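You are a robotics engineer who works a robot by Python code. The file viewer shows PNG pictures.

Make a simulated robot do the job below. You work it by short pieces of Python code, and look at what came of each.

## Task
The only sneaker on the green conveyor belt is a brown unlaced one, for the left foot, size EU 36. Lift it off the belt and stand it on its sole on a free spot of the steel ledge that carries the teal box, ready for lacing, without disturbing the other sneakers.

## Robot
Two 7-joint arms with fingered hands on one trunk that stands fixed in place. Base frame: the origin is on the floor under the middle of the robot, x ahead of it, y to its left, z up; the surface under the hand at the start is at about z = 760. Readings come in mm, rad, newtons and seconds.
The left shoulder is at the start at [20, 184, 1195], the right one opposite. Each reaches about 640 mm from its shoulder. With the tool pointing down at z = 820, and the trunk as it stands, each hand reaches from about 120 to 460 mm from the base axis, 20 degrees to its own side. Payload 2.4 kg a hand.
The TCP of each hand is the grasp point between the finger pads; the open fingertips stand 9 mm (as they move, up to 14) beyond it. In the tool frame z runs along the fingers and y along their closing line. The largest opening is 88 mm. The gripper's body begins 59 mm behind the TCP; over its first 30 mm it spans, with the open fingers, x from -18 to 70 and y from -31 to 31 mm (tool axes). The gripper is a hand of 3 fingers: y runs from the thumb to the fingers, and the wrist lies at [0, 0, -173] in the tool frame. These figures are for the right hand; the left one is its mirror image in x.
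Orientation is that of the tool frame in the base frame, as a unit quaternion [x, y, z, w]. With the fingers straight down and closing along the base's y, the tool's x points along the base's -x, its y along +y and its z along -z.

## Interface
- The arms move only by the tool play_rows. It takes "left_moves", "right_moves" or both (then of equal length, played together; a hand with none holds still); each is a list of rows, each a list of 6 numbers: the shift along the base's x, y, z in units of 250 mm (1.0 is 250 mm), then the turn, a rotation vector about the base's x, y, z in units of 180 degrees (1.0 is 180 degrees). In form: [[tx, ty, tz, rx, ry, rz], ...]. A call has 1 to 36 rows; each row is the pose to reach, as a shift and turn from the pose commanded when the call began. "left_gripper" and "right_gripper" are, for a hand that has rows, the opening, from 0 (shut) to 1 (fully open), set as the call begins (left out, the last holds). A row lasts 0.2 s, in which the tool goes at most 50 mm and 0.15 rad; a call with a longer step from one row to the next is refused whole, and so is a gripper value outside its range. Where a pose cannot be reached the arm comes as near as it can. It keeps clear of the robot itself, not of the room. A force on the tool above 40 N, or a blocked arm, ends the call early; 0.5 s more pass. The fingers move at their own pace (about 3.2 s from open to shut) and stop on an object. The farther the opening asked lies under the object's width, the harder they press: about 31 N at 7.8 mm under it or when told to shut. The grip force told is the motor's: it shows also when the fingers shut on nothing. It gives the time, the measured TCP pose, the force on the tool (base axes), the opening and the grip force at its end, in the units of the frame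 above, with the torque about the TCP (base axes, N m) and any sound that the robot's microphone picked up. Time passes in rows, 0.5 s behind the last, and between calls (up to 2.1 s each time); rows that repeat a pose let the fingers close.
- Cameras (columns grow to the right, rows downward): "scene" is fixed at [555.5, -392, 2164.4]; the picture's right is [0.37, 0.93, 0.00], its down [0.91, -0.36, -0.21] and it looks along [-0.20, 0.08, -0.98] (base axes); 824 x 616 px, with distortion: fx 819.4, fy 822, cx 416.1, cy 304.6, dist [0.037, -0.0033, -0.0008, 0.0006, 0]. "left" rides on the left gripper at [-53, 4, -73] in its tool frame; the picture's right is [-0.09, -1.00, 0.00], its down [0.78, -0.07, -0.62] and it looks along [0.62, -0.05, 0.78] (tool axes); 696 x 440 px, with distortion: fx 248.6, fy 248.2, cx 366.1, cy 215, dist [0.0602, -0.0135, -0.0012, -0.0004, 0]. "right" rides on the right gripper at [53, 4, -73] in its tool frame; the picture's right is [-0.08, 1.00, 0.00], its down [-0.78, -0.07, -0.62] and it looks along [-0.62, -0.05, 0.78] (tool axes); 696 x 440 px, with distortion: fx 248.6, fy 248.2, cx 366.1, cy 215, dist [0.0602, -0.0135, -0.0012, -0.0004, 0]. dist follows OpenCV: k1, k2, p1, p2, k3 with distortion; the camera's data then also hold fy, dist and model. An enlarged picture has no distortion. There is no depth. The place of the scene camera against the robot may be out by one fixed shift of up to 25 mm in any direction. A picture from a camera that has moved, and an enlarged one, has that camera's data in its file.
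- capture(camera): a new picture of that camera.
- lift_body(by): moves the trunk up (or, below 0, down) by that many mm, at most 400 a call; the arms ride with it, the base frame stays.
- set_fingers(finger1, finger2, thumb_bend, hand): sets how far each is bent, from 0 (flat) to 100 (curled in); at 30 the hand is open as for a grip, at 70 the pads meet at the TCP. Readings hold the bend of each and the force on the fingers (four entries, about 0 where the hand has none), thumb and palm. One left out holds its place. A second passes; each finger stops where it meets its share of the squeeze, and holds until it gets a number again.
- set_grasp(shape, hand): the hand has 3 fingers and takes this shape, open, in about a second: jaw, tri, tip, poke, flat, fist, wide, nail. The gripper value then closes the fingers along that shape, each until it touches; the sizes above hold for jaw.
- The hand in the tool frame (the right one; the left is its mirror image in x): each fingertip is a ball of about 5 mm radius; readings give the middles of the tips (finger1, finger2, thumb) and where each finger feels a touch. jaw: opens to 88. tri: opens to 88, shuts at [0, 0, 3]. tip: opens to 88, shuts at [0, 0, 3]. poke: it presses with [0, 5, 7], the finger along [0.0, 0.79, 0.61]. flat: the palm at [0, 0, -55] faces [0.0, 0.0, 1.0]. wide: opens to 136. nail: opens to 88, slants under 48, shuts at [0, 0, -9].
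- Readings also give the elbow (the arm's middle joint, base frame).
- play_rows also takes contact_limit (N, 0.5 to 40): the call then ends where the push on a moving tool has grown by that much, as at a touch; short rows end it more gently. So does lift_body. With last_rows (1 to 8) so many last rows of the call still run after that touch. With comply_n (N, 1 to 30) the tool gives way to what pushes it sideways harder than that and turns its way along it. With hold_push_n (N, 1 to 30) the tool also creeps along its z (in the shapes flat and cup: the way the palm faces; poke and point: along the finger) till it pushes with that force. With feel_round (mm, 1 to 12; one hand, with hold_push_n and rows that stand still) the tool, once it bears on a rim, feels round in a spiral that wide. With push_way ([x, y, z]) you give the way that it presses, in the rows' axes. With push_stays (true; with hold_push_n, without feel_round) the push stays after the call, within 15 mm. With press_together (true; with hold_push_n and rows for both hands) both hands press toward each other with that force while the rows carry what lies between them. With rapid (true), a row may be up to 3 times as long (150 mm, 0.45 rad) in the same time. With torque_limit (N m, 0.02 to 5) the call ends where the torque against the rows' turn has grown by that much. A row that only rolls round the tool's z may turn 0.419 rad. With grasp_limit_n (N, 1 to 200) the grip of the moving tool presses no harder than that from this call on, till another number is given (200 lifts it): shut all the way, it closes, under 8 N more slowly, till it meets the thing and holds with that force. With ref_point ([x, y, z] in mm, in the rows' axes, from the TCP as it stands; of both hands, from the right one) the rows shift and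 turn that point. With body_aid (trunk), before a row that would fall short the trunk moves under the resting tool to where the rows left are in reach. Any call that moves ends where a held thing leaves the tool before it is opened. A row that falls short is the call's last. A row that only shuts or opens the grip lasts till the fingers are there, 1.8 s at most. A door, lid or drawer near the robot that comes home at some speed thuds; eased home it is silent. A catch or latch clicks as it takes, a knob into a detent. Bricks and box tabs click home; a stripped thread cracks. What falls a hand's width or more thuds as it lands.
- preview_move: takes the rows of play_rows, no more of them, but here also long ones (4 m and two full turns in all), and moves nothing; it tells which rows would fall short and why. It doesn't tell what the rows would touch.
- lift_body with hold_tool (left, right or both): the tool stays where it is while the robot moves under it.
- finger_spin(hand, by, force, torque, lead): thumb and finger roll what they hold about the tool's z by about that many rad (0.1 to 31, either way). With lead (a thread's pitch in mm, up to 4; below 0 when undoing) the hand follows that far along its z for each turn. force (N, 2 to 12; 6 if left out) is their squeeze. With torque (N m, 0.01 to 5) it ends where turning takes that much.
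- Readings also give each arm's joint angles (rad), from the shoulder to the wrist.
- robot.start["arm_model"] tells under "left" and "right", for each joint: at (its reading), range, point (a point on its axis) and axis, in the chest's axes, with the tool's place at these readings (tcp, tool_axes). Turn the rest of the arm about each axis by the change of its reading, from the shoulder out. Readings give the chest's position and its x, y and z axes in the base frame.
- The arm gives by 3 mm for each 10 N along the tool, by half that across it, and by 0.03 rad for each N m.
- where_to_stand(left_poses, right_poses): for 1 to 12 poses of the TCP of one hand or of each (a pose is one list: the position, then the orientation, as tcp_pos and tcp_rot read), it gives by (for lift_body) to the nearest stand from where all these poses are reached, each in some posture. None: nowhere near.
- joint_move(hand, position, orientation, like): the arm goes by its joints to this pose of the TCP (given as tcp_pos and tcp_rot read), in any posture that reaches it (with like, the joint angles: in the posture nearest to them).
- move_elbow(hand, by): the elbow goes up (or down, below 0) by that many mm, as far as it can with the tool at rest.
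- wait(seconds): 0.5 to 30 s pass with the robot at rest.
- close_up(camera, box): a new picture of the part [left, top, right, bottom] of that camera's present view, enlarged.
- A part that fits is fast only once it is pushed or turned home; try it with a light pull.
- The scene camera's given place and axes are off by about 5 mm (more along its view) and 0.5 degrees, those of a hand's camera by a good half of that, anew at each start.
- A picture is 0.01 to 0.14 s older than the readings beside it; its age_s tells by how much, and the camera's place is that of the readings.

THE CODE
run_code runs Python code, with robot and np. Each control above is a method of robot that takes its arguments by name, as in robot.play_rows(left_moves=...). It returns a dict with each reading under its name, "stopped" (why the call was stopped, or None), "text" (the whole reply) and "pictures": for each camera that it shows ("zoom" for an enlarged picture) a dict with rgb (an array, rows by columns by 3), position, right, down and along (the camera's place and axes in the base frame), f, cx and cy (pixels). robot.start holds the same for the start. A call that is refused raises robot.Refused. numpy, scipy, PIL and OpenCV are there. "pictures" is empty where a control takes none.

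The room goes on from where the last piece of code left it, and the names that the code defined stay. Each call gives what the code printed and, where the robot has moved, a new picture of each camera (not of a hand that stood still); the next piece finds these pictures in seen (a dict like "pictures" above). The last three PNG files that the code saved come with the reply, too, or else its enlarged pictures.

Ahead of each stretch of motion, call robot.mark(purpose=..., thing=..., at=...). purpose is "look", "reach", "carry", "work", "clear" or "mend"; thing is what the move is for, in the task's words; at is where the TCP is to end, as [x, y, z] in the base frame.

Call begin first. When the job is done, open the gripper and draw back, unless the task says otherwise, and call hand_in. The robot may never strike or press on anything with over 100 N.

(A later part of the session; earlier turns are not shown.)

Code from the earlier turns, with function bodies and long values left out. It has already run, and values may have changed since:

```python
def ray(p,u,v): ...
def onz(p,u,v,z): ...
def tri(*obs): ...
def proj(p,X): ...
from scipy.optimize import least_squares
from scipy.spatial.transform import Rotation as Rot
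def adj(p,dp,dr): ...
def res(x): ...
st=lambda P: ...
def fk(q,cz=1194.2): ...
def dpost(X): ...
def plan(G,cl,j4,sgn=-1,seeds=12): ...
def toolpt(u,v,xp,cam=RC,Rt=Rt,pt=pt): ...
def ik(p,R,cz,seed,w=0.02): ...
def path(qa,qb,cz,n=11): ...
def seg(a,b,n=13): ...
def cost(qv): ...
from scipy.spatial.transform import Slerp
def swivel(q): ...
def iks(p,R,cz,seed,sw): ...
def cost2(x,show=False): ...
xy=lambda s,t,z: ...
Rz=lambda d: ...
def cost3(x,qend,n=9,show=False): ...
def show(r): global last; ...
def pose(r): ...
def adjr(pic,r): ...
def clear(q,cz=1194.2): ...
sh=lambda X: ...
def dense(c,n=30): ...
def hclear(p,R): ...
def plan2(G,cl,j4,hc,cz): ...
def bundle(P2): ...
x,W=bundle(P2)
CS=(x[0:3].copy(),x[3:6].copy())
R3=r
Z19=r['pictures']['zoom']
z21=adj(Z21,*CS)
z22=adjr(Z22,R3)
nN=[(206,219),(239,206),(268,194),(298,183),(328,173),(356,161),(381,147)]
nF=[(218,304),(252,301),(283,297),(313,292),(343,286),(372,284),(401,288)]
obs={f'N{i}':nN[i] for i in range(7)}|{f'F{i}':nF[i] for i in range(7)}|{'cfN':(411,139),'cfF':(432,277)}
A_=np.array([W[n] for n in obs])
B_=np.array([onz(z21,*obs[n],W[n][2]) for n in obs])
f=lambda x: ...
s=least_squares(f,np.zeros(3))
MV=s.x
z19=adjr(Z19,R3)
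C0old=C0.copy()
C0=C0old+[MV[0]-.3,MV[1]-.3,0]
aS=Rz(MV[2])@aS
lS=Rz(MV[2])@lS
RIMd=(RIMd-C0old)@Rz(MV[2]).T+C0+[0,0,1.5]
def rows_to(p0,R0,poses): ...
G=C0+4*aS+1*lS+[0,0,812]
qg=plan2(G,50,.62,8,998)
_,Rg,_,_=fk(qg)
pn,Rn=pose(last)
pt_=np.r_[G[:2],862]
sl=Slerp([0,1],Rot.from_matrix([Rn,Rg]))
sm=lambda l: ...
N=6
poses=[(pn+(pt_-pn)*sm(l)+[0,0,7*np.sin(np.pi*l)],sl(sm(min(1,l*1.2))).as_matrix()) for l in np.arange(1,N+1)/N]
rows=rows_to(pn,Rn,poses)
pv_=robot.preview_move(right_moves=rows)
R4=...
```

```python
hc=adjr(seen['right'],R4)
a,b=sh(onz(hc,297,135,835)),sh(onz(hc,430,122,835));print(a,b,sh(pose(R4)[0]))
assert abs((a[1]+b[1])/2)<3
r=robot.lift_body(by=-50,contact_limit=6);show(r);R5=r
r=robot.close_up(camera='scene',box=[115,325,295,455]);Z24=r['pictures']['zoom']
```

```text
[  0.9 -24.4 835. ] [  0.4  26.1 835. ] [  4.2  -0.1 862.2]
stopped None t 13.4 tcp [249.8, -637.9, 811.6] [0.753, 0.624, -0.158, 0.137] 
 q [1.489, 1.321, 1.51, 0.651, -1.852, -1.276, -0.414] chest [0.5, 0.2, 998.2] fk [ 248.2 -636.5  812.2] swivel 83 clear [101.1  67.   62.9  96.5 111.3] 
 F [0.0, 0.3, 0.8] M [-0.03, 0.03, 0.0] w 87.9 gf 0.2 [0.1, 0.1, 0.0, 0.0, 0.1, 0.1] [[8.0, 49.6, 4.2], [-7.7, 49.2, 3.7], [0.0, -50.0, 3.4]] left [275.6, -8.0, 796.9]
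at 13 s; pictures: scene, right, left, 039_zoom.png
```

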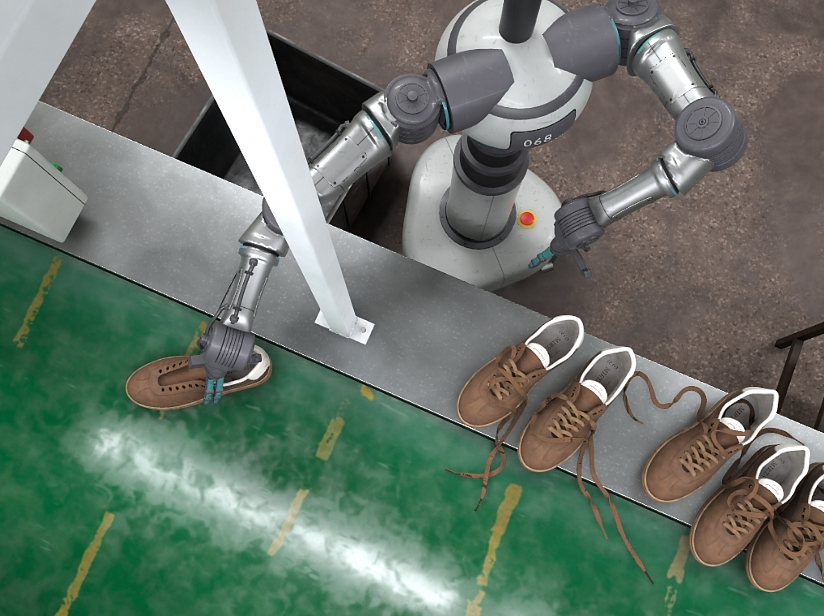

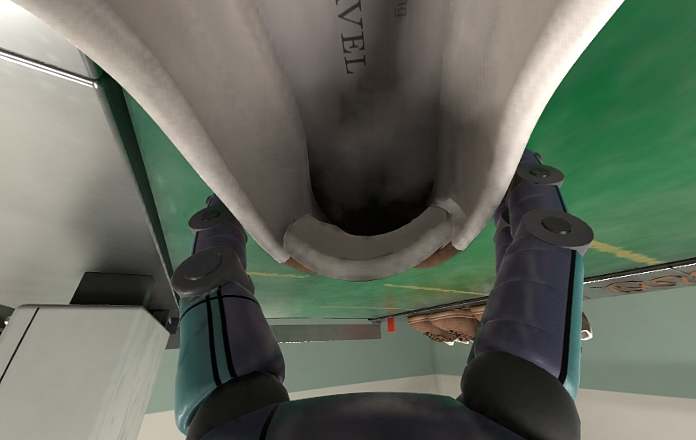

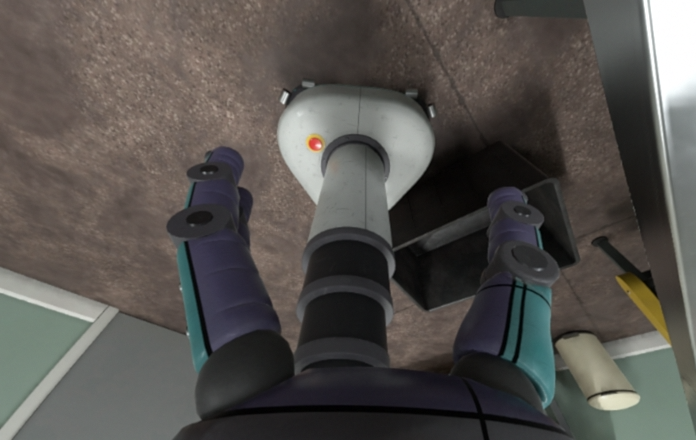

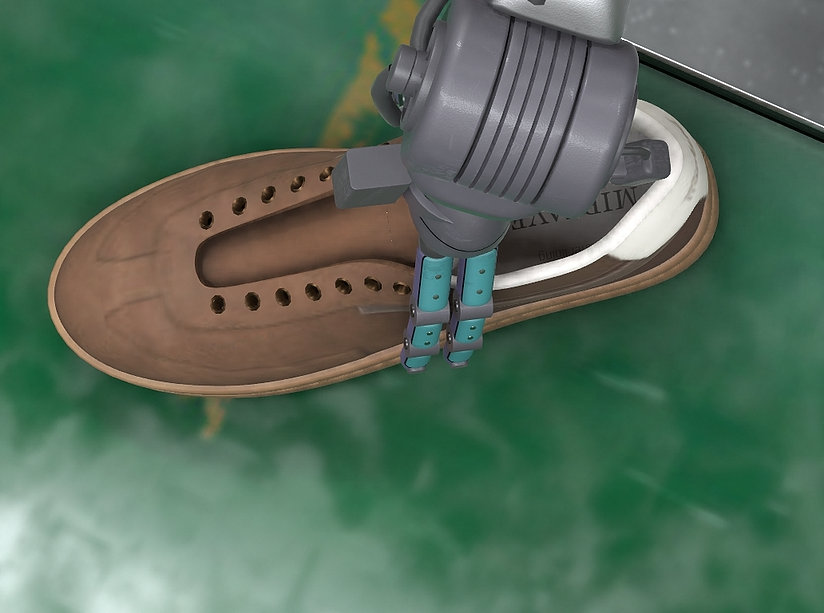

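```python
H5=seen['right']
r=robot.play_rows(right_moves=[[0]*6],right_gripper=0);show(r);R6=r;print(r['text'][r['text'].find('right_tcp'):])
r=robot.close_up(camera='scene',box=[115,325,295,455]);Z25=r['pictures']['zoom']
```

```text
stopped None t 15.9 tcp [247.9, -637.5, 812.8] [0.753, 0.624, -0.158, 0.137] 
 q [1.491, 1.326, 1.51, 0.66, -1.854, -1.274, -0.408] chest [0.4, 0.3, 998.2] fk [ 248.4 -636.6  812.7] swivel 83 clear [102.1  68.2  63.8  96.2 111.3] 
 F [-0.1, -0.6, 2.4] M [-0.06, -0.08, 0.01] w 58.1 gf 31.1 [14.4, 14.1, 0.1, 0.0, 29.6, 0.1] [[7.7, 38.3, 3.0], [-8.1, 36.2, 3.6], [-0.4, -32.1, 3.1]] left [275.5, -8.0, 796.8]
right_tcp_pos: [247.9, -637.5, 812.8]
right_tcp_rot: [0.753, 0.624, -0.158, 0.137]
right_wrist_force: [-0.1, -0.6, 2.4]
right_mean force: [0.14, -0.37, 0.56]
right_moment: [-0.06, -0.08, 0.01]
right_grip_width: 58.1
right_finger_force: 31.1
right_shape: jaw
right_bend: [40.0, 42.0, 47.0]
right_finger forces: [14.4, 14.1, 0.1, 0.0, 29.6, 0.1]
right_fingertips: [[7.7, 38.3, 3.0], [-8.1, 36.2, 3.6], [-0.4, -32.1, 3.1]]
right_touch: [[7.9, 35.2, 3.7], [-7.2, 34.0, 4.0], [0.4, -30.0, 2.8]]
right_joint angles: [1.491, 1.326, 1.51, 0.66, -1.854, -1.274, -0.408]
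right_elbow: [102.9, -409.5, 989.8]
right joints allow a turn about the tool's z of: [3.316, -2.443]
trunk travel left (down, up): [-210.0, 620.0]
chest position: [0.4, 0.3, 998.2]
chest axes: [[1.0, -0.0001, -0.0001], [0.0001, 1.0, 0.0], [0.0001, 0.0, 1.0]]
at 16 s; pictures: scene, right, 042_zoom.png
```

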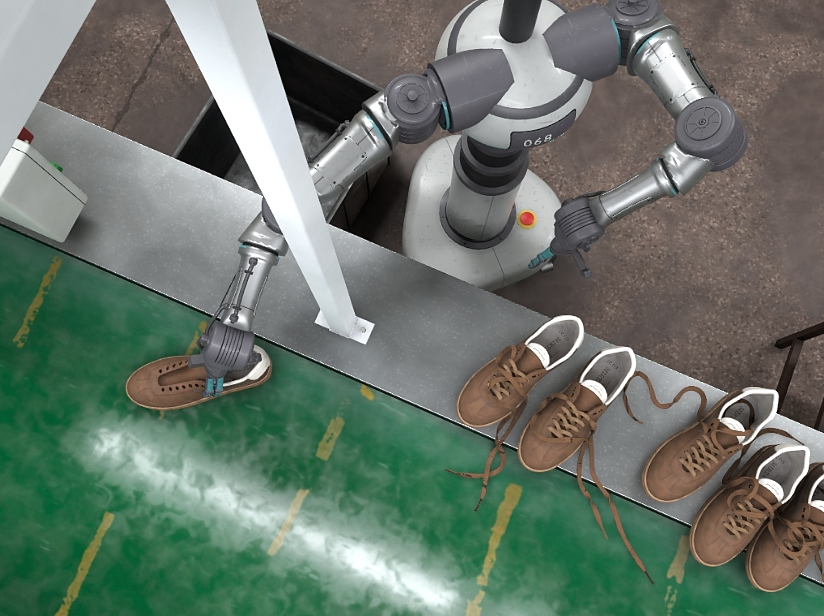

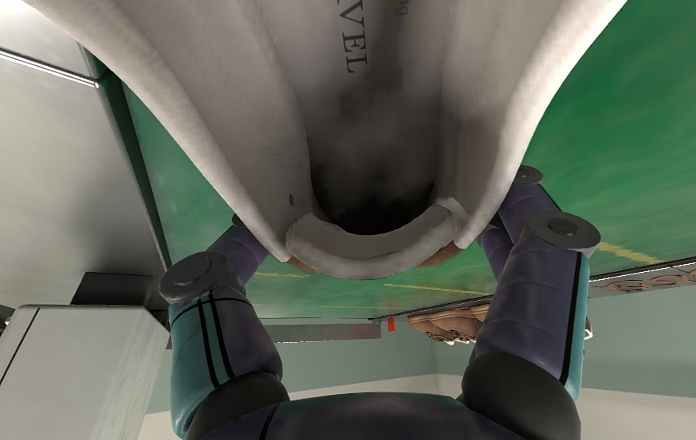

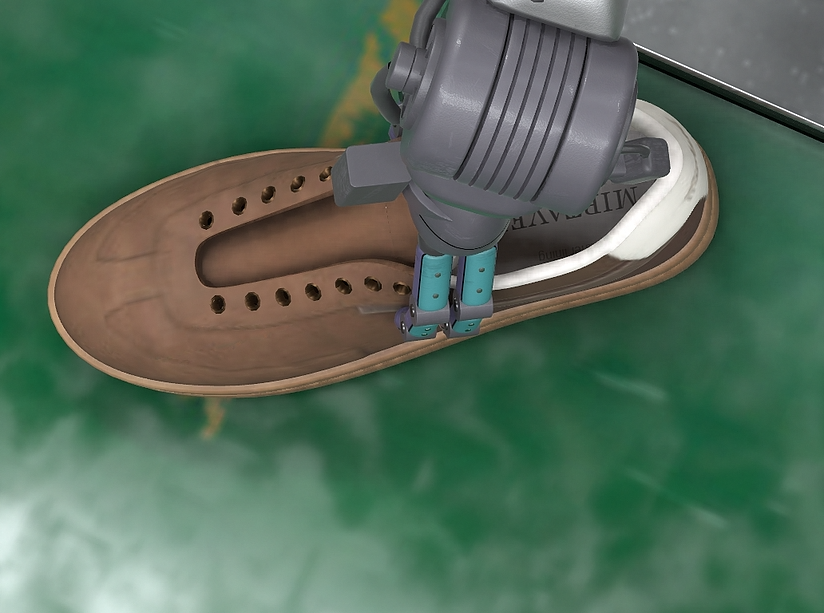

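```python
OS=np.array([(152,-6),(147,-20),(132,-32),(111,-39),(87,-43),(64,-43),(42,-39),(22,-35),(-38,-32),(-60,-32),(-80,-26),(-91,-15),(-96,0),(-95,10),(-90,21),(-78,30),(-57,34),(-27,36),(6,39),(33,44),(59,47),(85,45),(111,40),(132,31),(145,17),(151,6)],float)
pG,RG_=pose(R6);OW=C0+OS[:,:1]*aS+OS[:,1:]*lS;OW[:,2]=761;Orel=OW-pG
def margins(p,yaw):
    X=np.array([st(v) for v in dense(p+Orel@Rz(yaw).T,5)])
    pl=np.hypot(np.maximum(-156-X[:,0],0),np.maximum(np.abs(X[:,1]-456)-19.5,0)).min()
    return np.array([X[:,1].min()-303,533-X[:,1].max(),X[:,0].min()+319,pl])
for yaw in (0,8,14,19,25):
    X=np.array([st(v) for v in Orel@Rz(yaw).T]);t_=418-(X[:,1].min()+X[:,1].max())/2;s_=-317-X[:,0].min()
    p=xy(s_,t_,812);print(yaw,round(s_),round(t_),p,margins(p,yaw))
    for cz in (1080,1110):
        q=np.array(R6['right_joint angles'])
        for l in np.linspace(0,1,7)[1:]:
            q,e=iks(pG+[0,0,(cz-998)*(1-l)]+(p+[0,0,22]-pG)*l,Rz(yaw*l)@RG_,cz,q,np.radians(80))
        q2,e2=iks(p,Rz(yaw)@RG_,cz,q,np.radians(80))
        print('   ',cz,np.round(q,2).tolist(),round(e,2),np.round(q2,2).tolist(),round(e2,2),clear(q2))
```

```text
0 -189 404 [ 152.2 -418.8  812. ] [31.7 31.7  2.   6.9]
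    1080 [1.67, 1.91, 1.06, 2.3, -2.23, -1.54, 0.69] 0.0 [1.83, 1.9, 0.84, 2.26, -2.3, -1.51, 0.7] 0.0 [211.9 196.7  46.5  25.3  10.7]
    1110 [1.89, 1.9, 0.76, 2.24, -2.33, -1.5, 0.7] 0.0 [2.05, 1.91, 0.54, 2.18, -2.4, -1.47, 0.71] 0.0 [209.3 190.8  46.5  25.2  10.7]
8 -199 402 [ 143.6 -424.5  812. ] [22.5 22.5  2.  15.9]
    1080 [1.65, 2.0, 1.07, 2.34, -2.29, -1.48, 0.51] 0.0 [1.78, 2.0, 0.88, 2.29, -2.37, -1.45, 0.52] 0.0 [224.2 218.6  58.4  39.2  19.3]
    1110 [1.82, 2.0, 0.81, 2.27, -2.4, -1.44, 0.52] 0.0 [1.95, 2.0, 0.63, 2.21, -2.47, -1.4, 0.53] 0.0 [222.1 212.8  58.4  39.   19.3]
14 -208 401 [ 136.3 -430.2  812. ] [16.2 16.2  2.  24. ]
    1080 [1.64, 2.08, 1.08, 2.35, -2.32, -1.42, 0.36] 0.0 [1.75, 2.08, 0.91, 2.31, -2.41, -1.39, 0.37] 0.0 [232.6 236.6  68.6  51.5  27.4]
    1110 [1.79, 2.07, 0.85, 2.29, -2.43, -1.38, 0.37] 0.0 [1.9, 2.07, 0.68, 2.23, -2.51, -1.34, 0.38] 0.0 [230.9 230.9  68.6  51.3  27.4]
19 -216 399 [ 130.  -434.9  812. ] [10.8 10.8  2.  31.4]
    1080 [1.63, 2.15, 1.08, 2.36, -2.34, -1.36, 0.23] 0.0 [1.73, 2.14, 0.93, 2.31, -2.43, -1.33, 0.24] 0.0 [238.4 251.7  78.2  63.   34.8]
    1110 [1.76, 2.14, 0.87, 2.29, -2.46, -1.32, 0.24] 0.0 [1.86, 2.14, 0.72, 2.23, -2.53, -1.29, 0.25] 0.0 [237.  246.1  78.2  62.8  34.8]
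25 -225 398 [ 122.6 -440.6  812. ] [ 5.3  5.3  2.  39.5]
    1080 [1.63, 2.23, 1.09, 2.36, -2.35, -1.28, 0.06] 0.0 [1.71, 2.22, 0.95, 2.31, -2.44, -1.26, 0.07] 0.0 [243.4 268.9  90.3  77.5  43.6]
    1110 [1.74, 2.22, 0.9, 2.29, -2.47, -1.24, 0.08] 0.0 [1.83, 2.21, 0.76, 2.23, -2.54, -1.21, 0.09] 0.0 [242.4 263.3  90.3  77.3  43.6]
at 16 s; pictures: none, as the robot has not moved
```

```python
YAW=16;PL=xy(-212,400,814)
robot.mark(purpose='carry',thing='brown unlaced sneaker to a free spot of the steel ledge',at=PL.round().tolist())
H6=seen['right']
r=robot.lift_body(by=85);show(r);R7=r;print(r.get('right_touch'))
r=robot.close_up(camera='scene',box=[95,315,295,465]);Z26=r['pictures']['zoom']
```

```text
stopped None t 17.5 tcp [248.7, -636.4, 898.5] [0.752, 0.625, -0.157, 0.136] 
 q [1.456, 1.321, 1.571, 0.653, -1.878, -1.288, -0.415] chest [-0.1, -0.9, 1082.6] fk [ 248.7 -635.8  896.9] swivel 85 clear [101.2  67.9  62.9  96.3 110.8] 
 F [-0.1, -0.2, -3.1] M [0.05, 0.04, 0.03] w 57.8 gf 30.7 [14.9, 13.2, 0.0, 0.0, 29.6, 0.0] [[7.7, 38.3, 3.0], [-8.1, 36.2, 3.6], [-0.4, -32.1, 3.1]] left [274.1, -8.6, 879.7]
[[8.1, 36.5, 4.3], [-7.0, 34.6, 4.6], [0.2, -30.1, 3.5]]
at 18 s; pictures: scene, right, left, 045_zoom.png
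```

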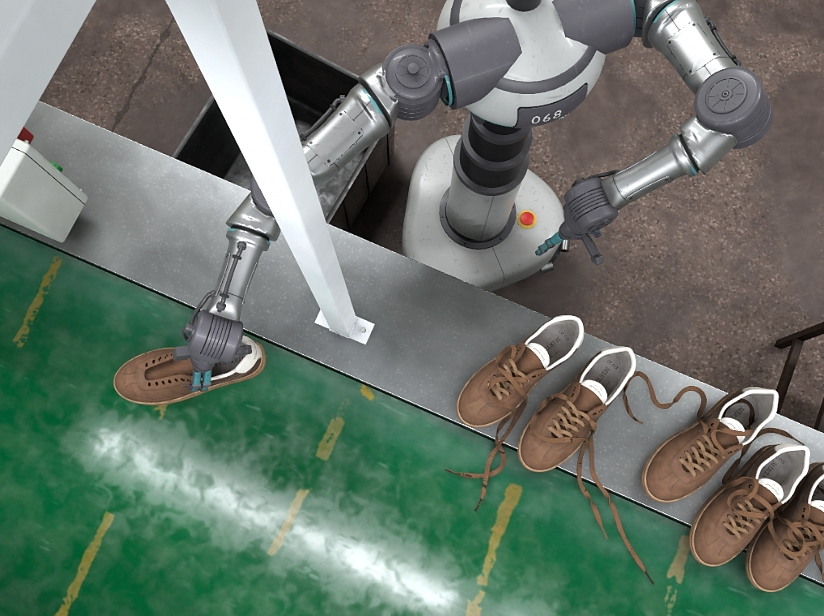

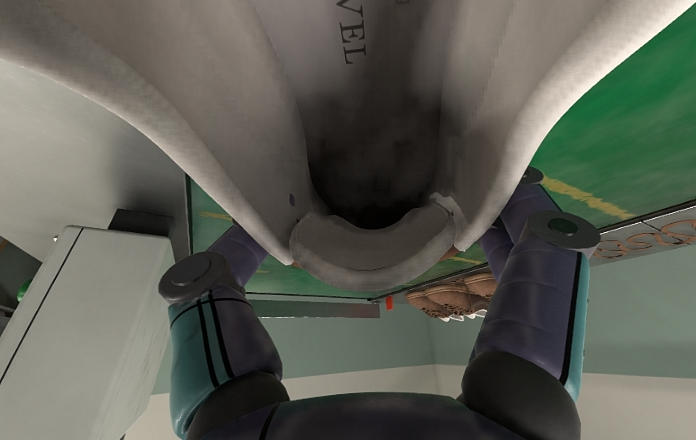

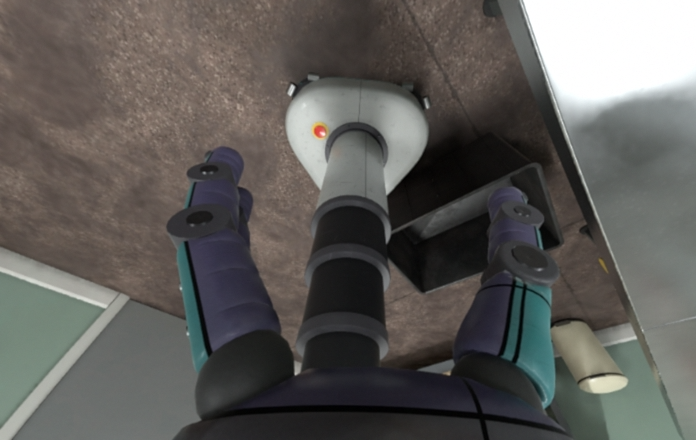

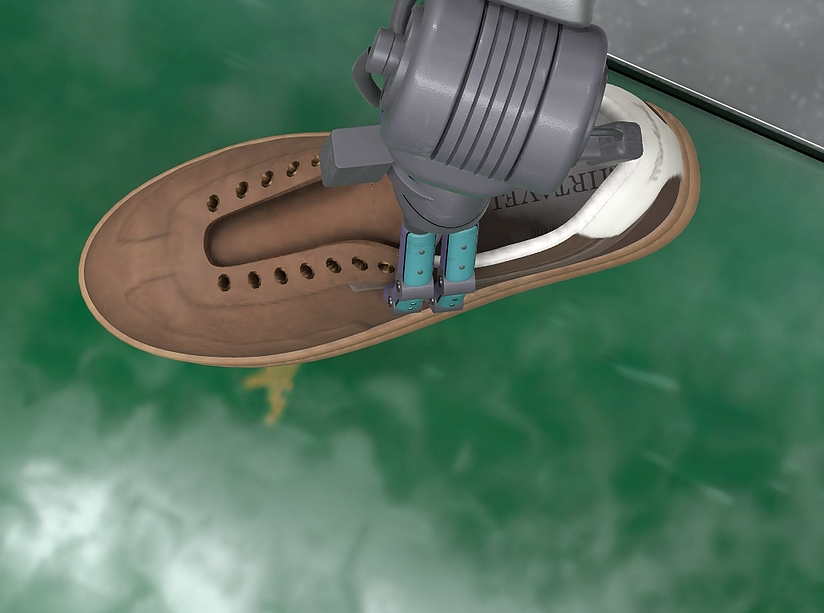

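```python
z26=adj(Z26,*CS);p7,r7=pose(R7);h7=adjr(seen['right'],R7);h6=adjr(H6,R6)
Wn={n:onz(z21,*obs[n],W[n][2]-2.5) for n in obs};Wn['toe']=onz(z21,48,300,780)
ob={'N0':(213,203),'N1':(241,189),'N2':(266,179),'N3':(291,169),'F0':(224,283),'F1':(254,280),'F2':(280,275),'F3':(307,270),'F4':(333,265),'F5':(359,264),'F6':(385,268),'toe':(79,275)}
Lp=onz(h6,355,72,780)
def mv(x,P):return Rot.from_rotvec(x[3:]).apply(P-pG)+p7+x[:3]
def f(x):
    r=[(proj(z26,mv(x,Wn[n]))[0]-ob[n]) for n in ob]
    r+=[proj(h7,mv(x,Lp))[0]-[354,62],proj(h7,mv(x,Wn['cfN']))[0]-proj(h6,Wn['cfN'])[0]-[5,4],proj(h7,mv(x,Wn['cfF']))[0]-proj(h6,Wn['cfF'])[0]-[0,2]]
    return np.r_[np.ravel(r),x[:3]/3]
s=least_squares(f,np.zeros(6));SL=s.x;print(s.cost,SL[:3],'pitch',np.degrees(SL[3:]@lS),'roll',np.degrees(SL[3:]@aS),'yaw',np.degrees(SL[5]))
Oh=Rot.from_rotvec(SL[3:]).apply(Orel)+SL[:3];print('lowest rel TCP',Oh[:,2].min())
# carry: curve away from the post first, then in along the free strip
end=np.r_[PL[:2],848];ctrl=np.array([150,-570,905.])
N=14;poses=[]
for l in np.arange(1,N+1)/N:
    u=sm(l);poses.append(((1-u)**2*p7+2*u*(1-u)*ctrl+u*u*end,Rz(YAW*u)@r7))
q=np.array(R7['right_joint angles'])
for (p,R),l in zip(poses,np.arange(1,N+1)/N):
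    q,e=ik(p,R,1082.6,q);X=dense(p+Oh@Rz(YAW*sm(l)).T,4)
    print(p,'shoe-post',dpost(X).min().round(),'low',X[:,2].min().round(),np.round(q,2).tolist(),round(e,2),round(np.degrees(swivel(q))),clear(q).min().round())
rows=rows_to(p7,r7,poses);print(robot.preview_move(right_moves=rows)['text'])
```

```text
17.205248202403688 [ 0.7 -0.4 -1. ] pitch 5.816854553737416 roll -1.2510351121388024 yaw -0.2893075945158217
lowest rel TCP -67.44877031778192
[ 245.8 -634.4  898.7] shoe-post 107.0 low 831.0 [1.46, 1.35, 1.57, 0.71, -1.89, -1.3, -0.4] 0.0 85 68.0
[ 238.  -628.8  899. ] shoe-post 100.0 low 832.0 [1.46, 1.43, 1.57, 0.86, -1.9, -1.31, -0.34] 0.0 85 82.0
[ 226.5 -619.7  899.1] shoe-post 90.0 low 832.0 [1.46, 1.53, 1.56, 1.04, -1.92, -1.33, -0.28] 0.0 84 76.0
[ 212.8 -607.3  898.6] shoe-post 79.0 low 831.0 [1.45, 1.64, 1.56, 1.22, -1.93, -1.34, -0.22] 0.0 84 65.0
[ 198.1 -591.7  896.9] shoe-post 68.0 low 829.0 [1.45, 1.74, 1.55, 1.4, -1.94, -1.34, -0.16] 0.0 83 55.0
[ 183.7 -573.2  893.8] shoe-post 60.0 low 826.0 [1.44, 1.83, 1.54, 1.58, -1.96, -1.34, -0.1] 0.0 82 49.0
[ 170.4 -552.3  889.1] shoe-post 55.0 low 822.0 [1.43, 1.92, 1.52, 1.74, -1.98, -1.33, -0.04] 0.0 81 46.0
[ 159.  -529.8  883. ] shoe-post 49.0 low 816.0 [1.42, 1.99, 1.49, 1.9, -2.01, -1.32, 0.02] 0.0 79 42.0
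[ 149.8 -506.8  875.8] shoe-post 44.0 low 808.0 [1.41, 2.04, 1.45, 2.03, -2.06, -1.31, 0.09] 0.0 78 43.0
[ 142.9 -484.4  868.1] shoe-post 47.0 low 801.0 [1.4, 2.08, 1.41, 2.15, -2.11, -1.3, 0.17] 0.0 76 44.0
[ 138.1 -464.2  860.6] shoe-post 50.0 low 793.0 [1.39, 2.09, 1.37, 2.25, -2.16, -1.3, 0.24] 0.0 75 46.0
[ 135.1 -447.7  854.1] shoe-post 52.0 low 787.0 [1.38, 2.09, 1.33, 2.32, -2.21, -1.3, 0.31] 0.0 74 37.0
[ 133.5 -436.7  849.6] shoe-post 52.0 low 782.0 [1.38, 2.09, 1.3, 2.36, -2.25, -1.31, 0.35] 0.0 73 33.0
[ 132.9 -432.7  848. ] shoe-post 52.0 low 781.0 [1.38, 2.08, 1.29, 2.38, -2.26, -1.31, 0.37] 0.0 73 31.0
every row is in reach
right fingertips at the last pose, as now bent (base frame): [[170.0, -423.0, 840.0], [169.0, -438.0, 846.0], [101.0, -437.0, 844.0]]
at 18 s; pictures: scene
```

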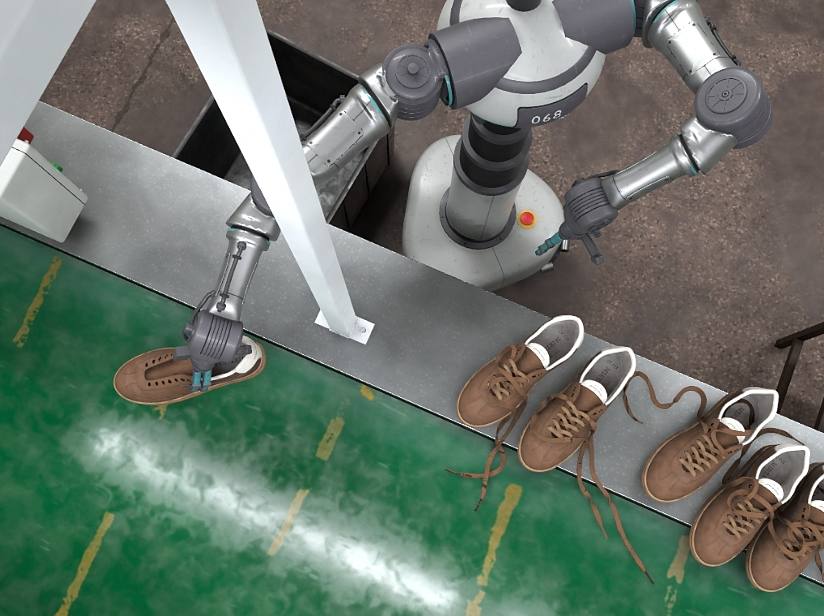

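```python
r=robot.play_rows(right_moves=rows);show(r);R8=r
r=robot.close_up(camera='scene',box=[190,180,410,350]);Z27=r['pictures']['zoom']
r=robot.close_up(camera='left',box=[536,130,696,330]);Z28=r['pictures']['zoom']
```

```text
stopped None t 20.8 tcp [132.0, -434.9, 846.5] [0.658, 0.724, -0.135, 0.157] 
 q [1.419, 2.098, 1.264, 2.379, -2.265, -1.328, 0.351] chest [0.3, -1.1, 1081.6] fk [ 131.3 -432.7  847.2] swivel 74 clear [234.8 241.8  74.1  57.5  32.8] 
 F [-0.5, 0.0, -1.8] M [0.02, 0.01, 0.01] w 57.8 gf 31.4 [14.8, 13.1, 0.0, 0.0, 29.7, 0.1] [[7.7, 38.3, 3.0], [-8.1, 36.2, 3.6], [-0.4, -32.1, 3.1]] left [273.9, -8.4, 880.2]
at 21 s; pictures: scene, right, 050_zoom.png, 051_zoom.png
```

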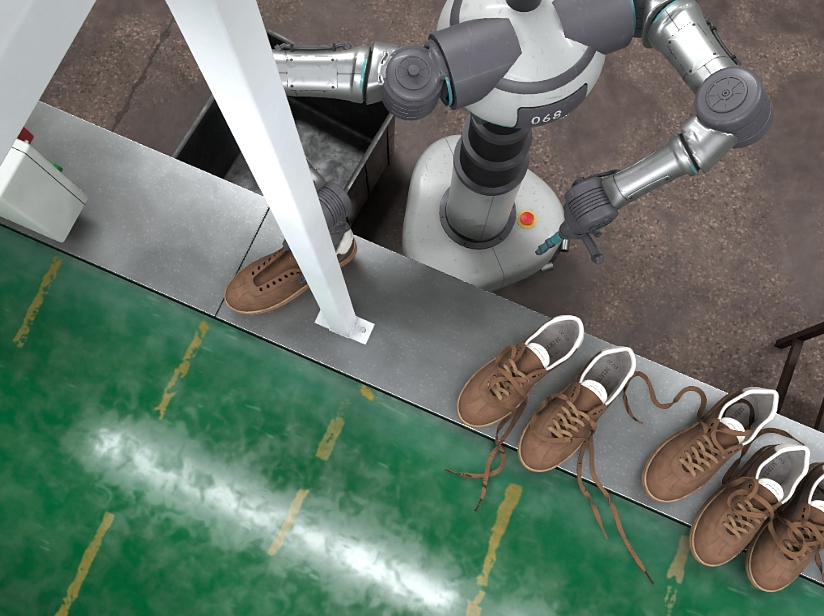

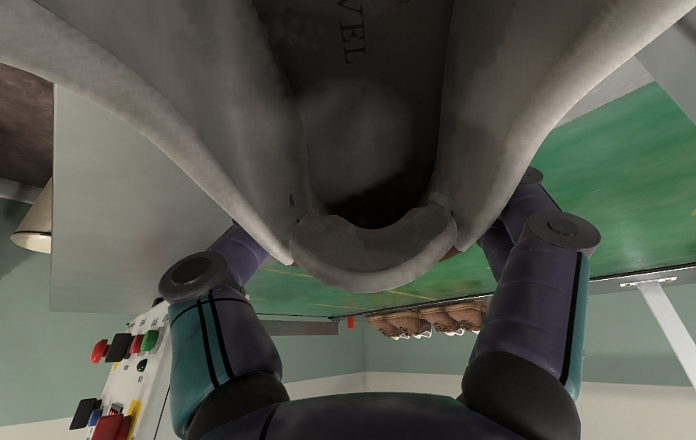

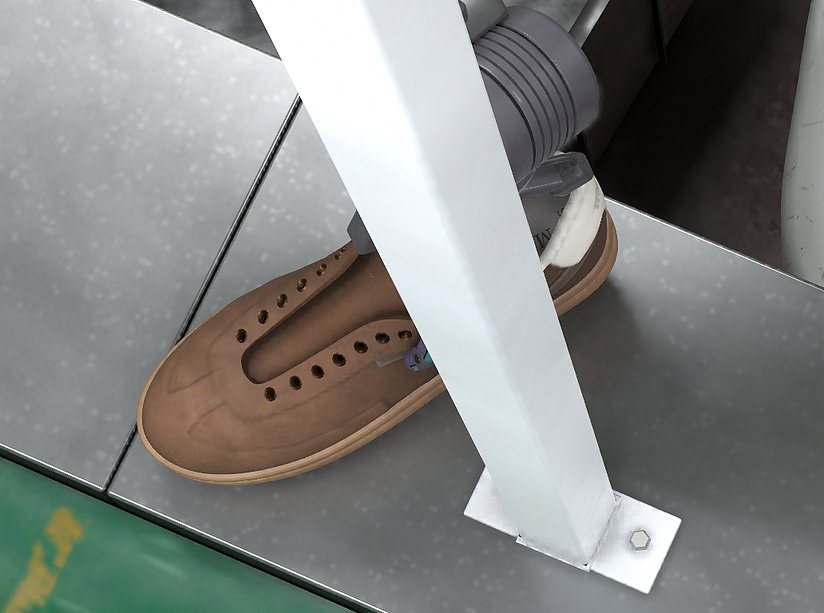

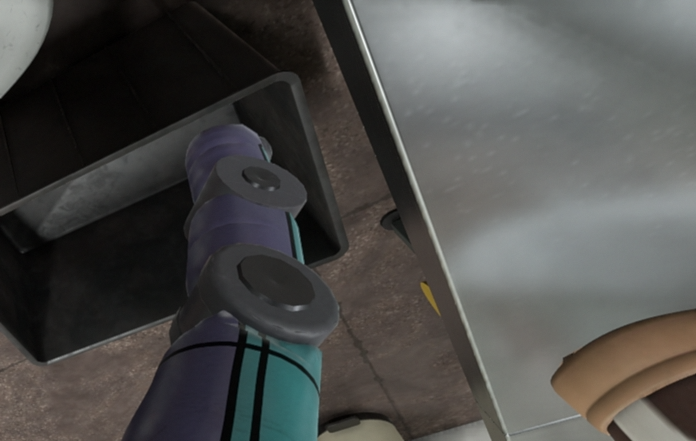

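```python
z27=adj(Z27,*CS)
print('heel sole',st(onz(z27,606,208,822)),st(onz(z27,614,235,822)),'toe',st(onz(z27,170,470,800)),st(onz(z27,145,390,800)))
zs=[-5,-10,-15,-19,-23,-26,-28.5,-31,-33,-35,-37,-39,-41]
rows=[[1.5*min(1,(i+1)/3)/250,1.5*min(1,(i+1)/3)/250,z/250,0,0,0] for i,z in enumerate(zs)]
r=robot.play_rows(right_moves=rows,contact_limit=6);show(r);R9=r
r=robot.close_up(camera='scene',box=[190,180,410,350]);Z29=r['pictures']['zoom']
r=robot.close_up(camera='left',box=[600,220,696,340]);Z30=r['pictures']['zoom']
```

```text
heel sole [-145.5  321.8  822. ] [-136.6  332.5  822. ] toe [-285.2  515.4  800. ] [-313.2  485.3  800. ]
stopped stopped in row 8 (right hand): the force on the tool changed by as much as was asked; the commanded pose now lies on the row's line, as far along as the tool got t 22.9 tcp [134.4, -431.6, 821.3] [0.658, 0.723, -0.135, 0.158] 
 q [1.414, 2.026, 1.147, 2.33, -2.36, -1.258, 0.438] chest [0.3, -1.0, 1081.5] fk [ 135.  -431.2  821.7] swivel 70 clear [227.8 224.5  72.3  54.2  28.9] 
 F [0.1, -0.3, -0.4] M [-0.03, -0.09, 0.05] w 57.7 gf 31.0 [13.9, 14.1, 0.0, 0.1, 29.1, 0.0] [[7.7, 38.3, 3.0], [-8.1, 36.2, 3.6], [-0.4, -32.1, 3.1]] left [273.9, -8.3, 880.2]
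at 23 s; pictures: scene, right, 054_zoom.png, 055_zoom.png
```

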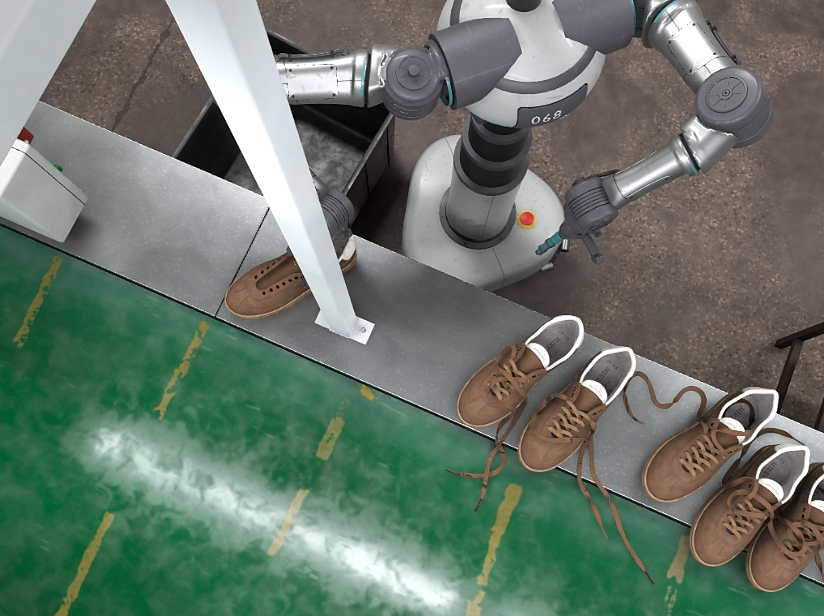

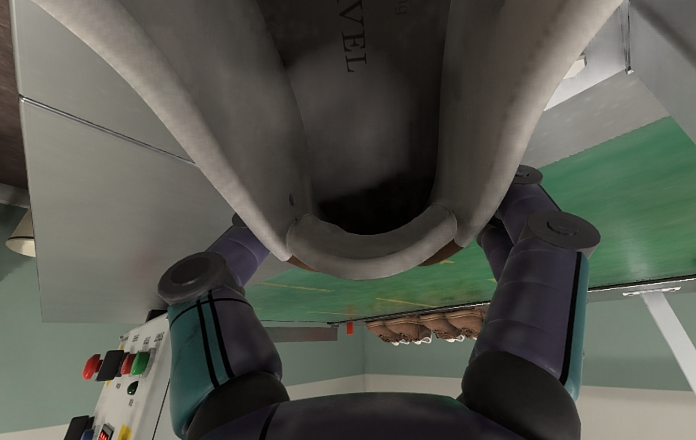

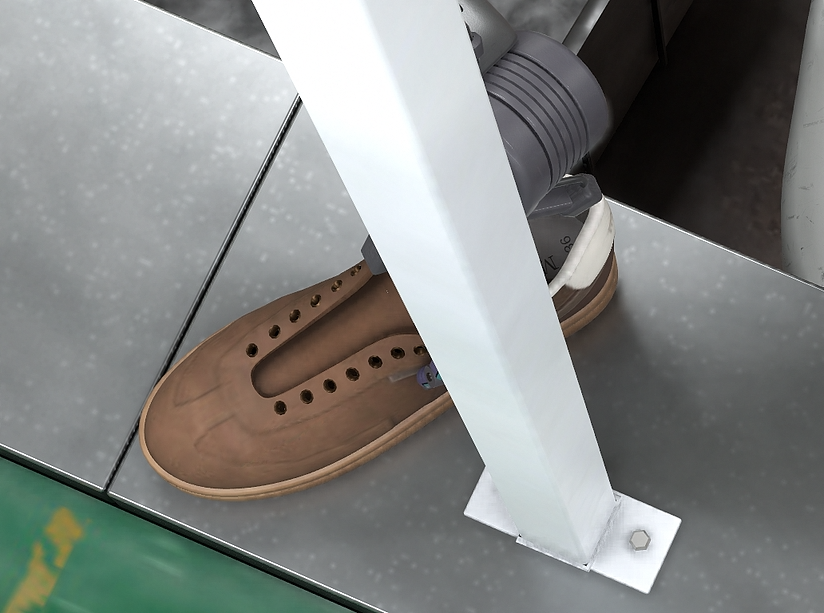

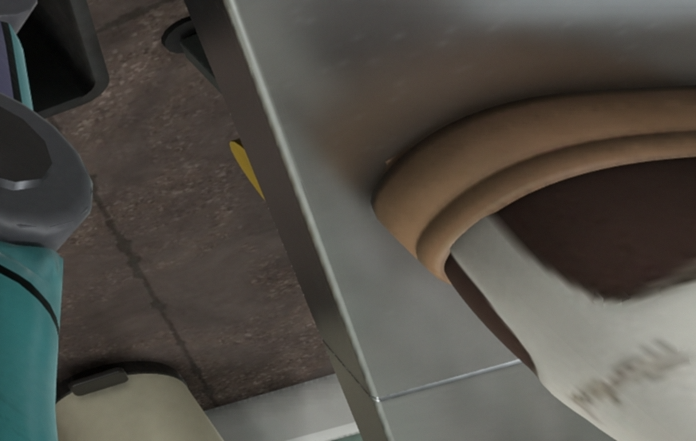

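```python
robot.mark(purpose='clear',thing='brown unlaced sneaker on the steel ledge',at=[134,-432,961])
r=robot.play_rows(right_moves=[[0]*6],right_gripper=1);show(r)
if r['right_grip_width']>84 and r['stopped'] is None:
    r=robot.lift_body(by=140);show(r);print([l for l in r['text'].split('\n') if 'sound' in l])
r=robot.close_up(camera='scene',box=[190,180,410,350]);Z31=r['pictures']['zoom']
r=robot.close_up(camera='left',box=[560,160,696,320]);Z32=r['pictures']['zoom']
r=robot.close_up(camera='scene',box=[440,290,824,616]);Z33=r['pictures']['zoom']
```

```text
stopped None t 24.2 tcp [134.7, -430.9, 820.8] [0.658, 0.724, -0.136, 0.156] 
 q [1.412, 2.026, 1.143, 2.33, -2.36, -1.257, 0.44] chest [0.3, -1.0, 1081.6] fk [ 133.6 -430.7  820.7] swivel 70 clear [227.8 224.4  73.   54.8  29.9] 
 F [0.7, -0.2, 0.3] M [0.0, 0.0, -0.01] w 88.0 gf 0.0 [0.1, 0.0, 0.0, 0.0, 0.0, 0.0] [[8.0, 49.5, 3.6], [-7.5, 50.3, 3.9], [-0.1, -50.2, 3.6]] left [273.9, -8.3, 880.2]
stopped None t 26.6 tcp [134.0, -432.2, 960.3] [0.658, 0.723, -0.137, 0.156] 
 q [1.408, 2.025, 1.147, 2.327, -2.358, -1.255, 0.44] chest [-0.2, -0.4, 1221.4] fk [ 133.7 -431.4  960.6] swivel 70 clear [227.6 224.1  72.5  54.4  30.1] 
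 F [-0.8, 0.3, -0.4] M [-0.04, -0.02, 0.03] w 88.0 gf 0.0 [0.0, 0.1, 0.0, 0.0, 0.1, 0.0] [[8.0, 49.5, 3.6], [-7.5, 50.3, 3.9], [-0.1, -50.2, 3.6]] left [274.9, -8.2, 1021.0]
[]
at 27 s; pictures: scene, right, left, 059_zoom.png, 060_zoom.png, 061_zoom.png
```

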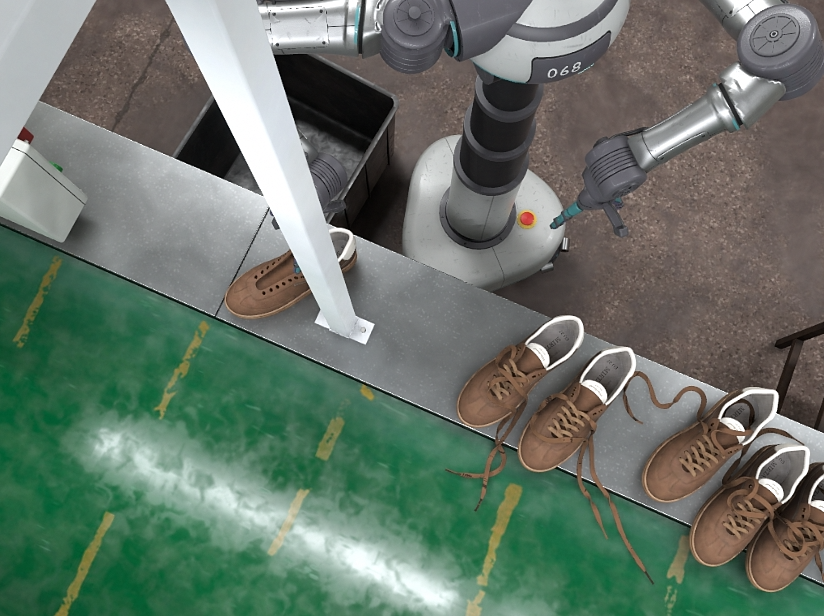

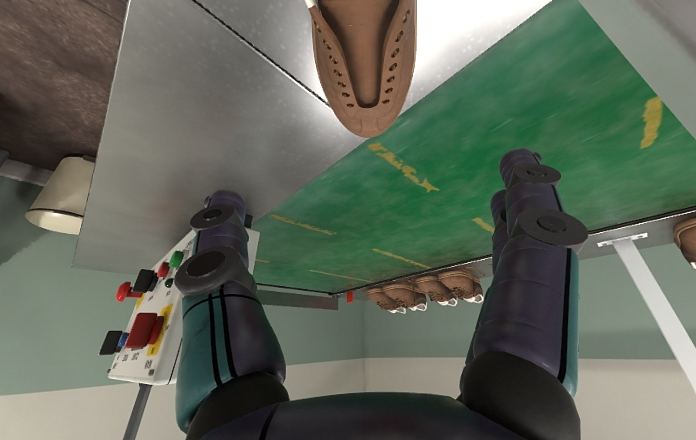

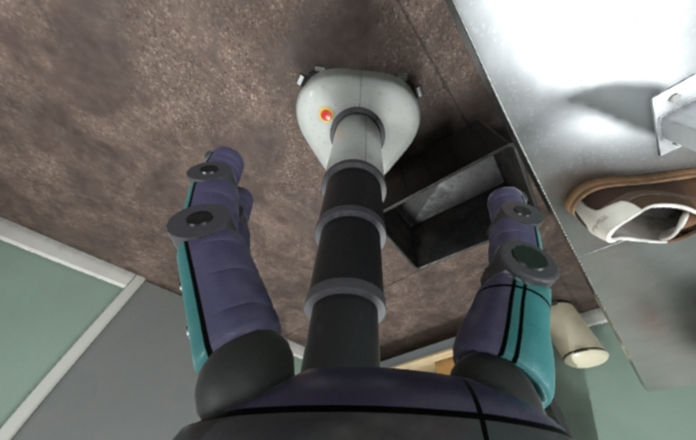

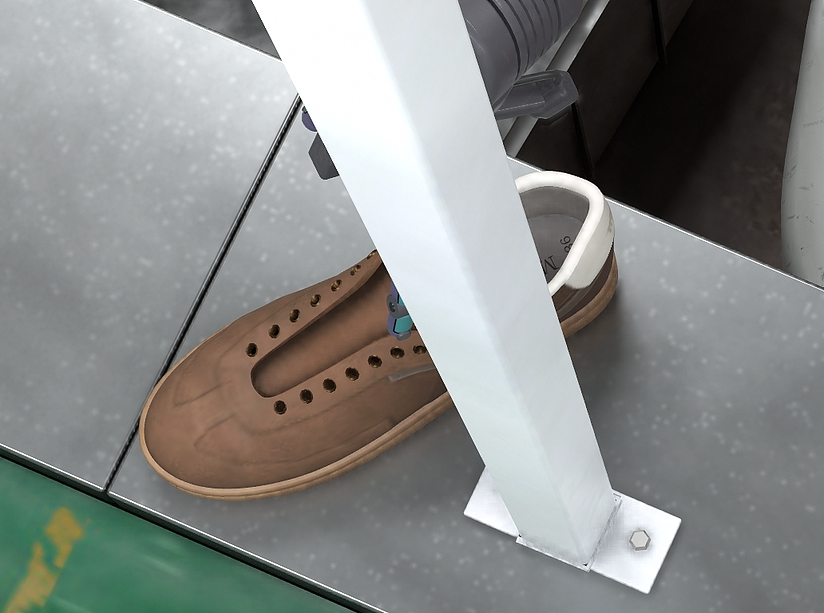

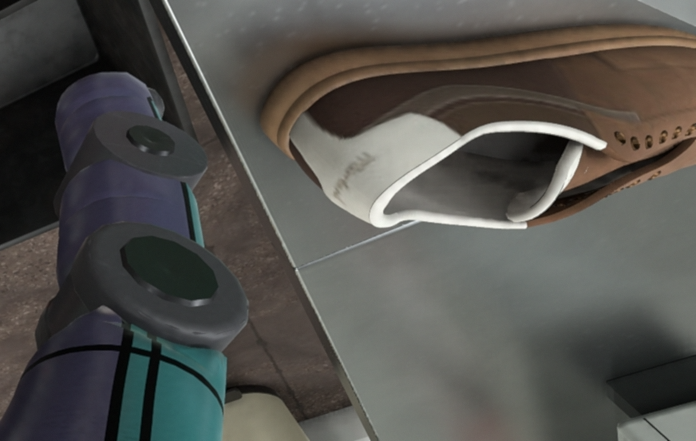

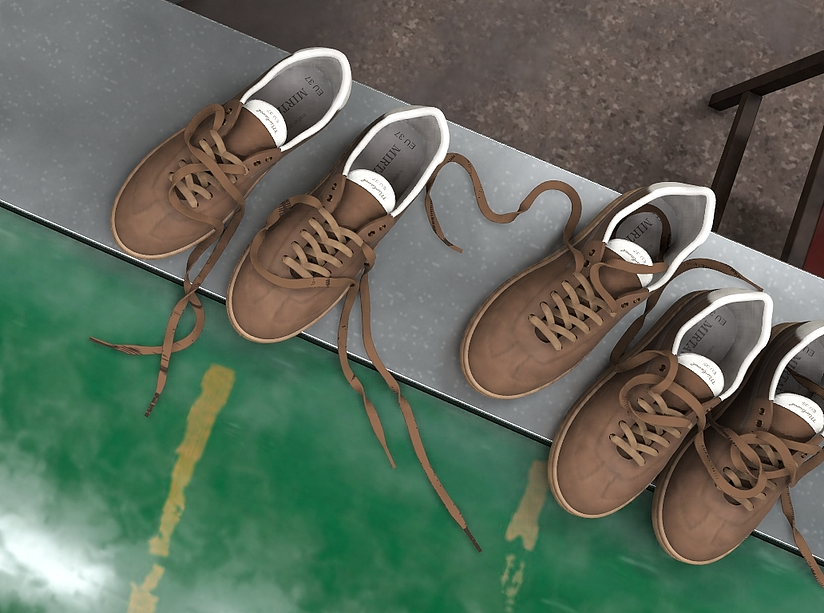

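Request:
hand_in()

```text
Handed in.
```

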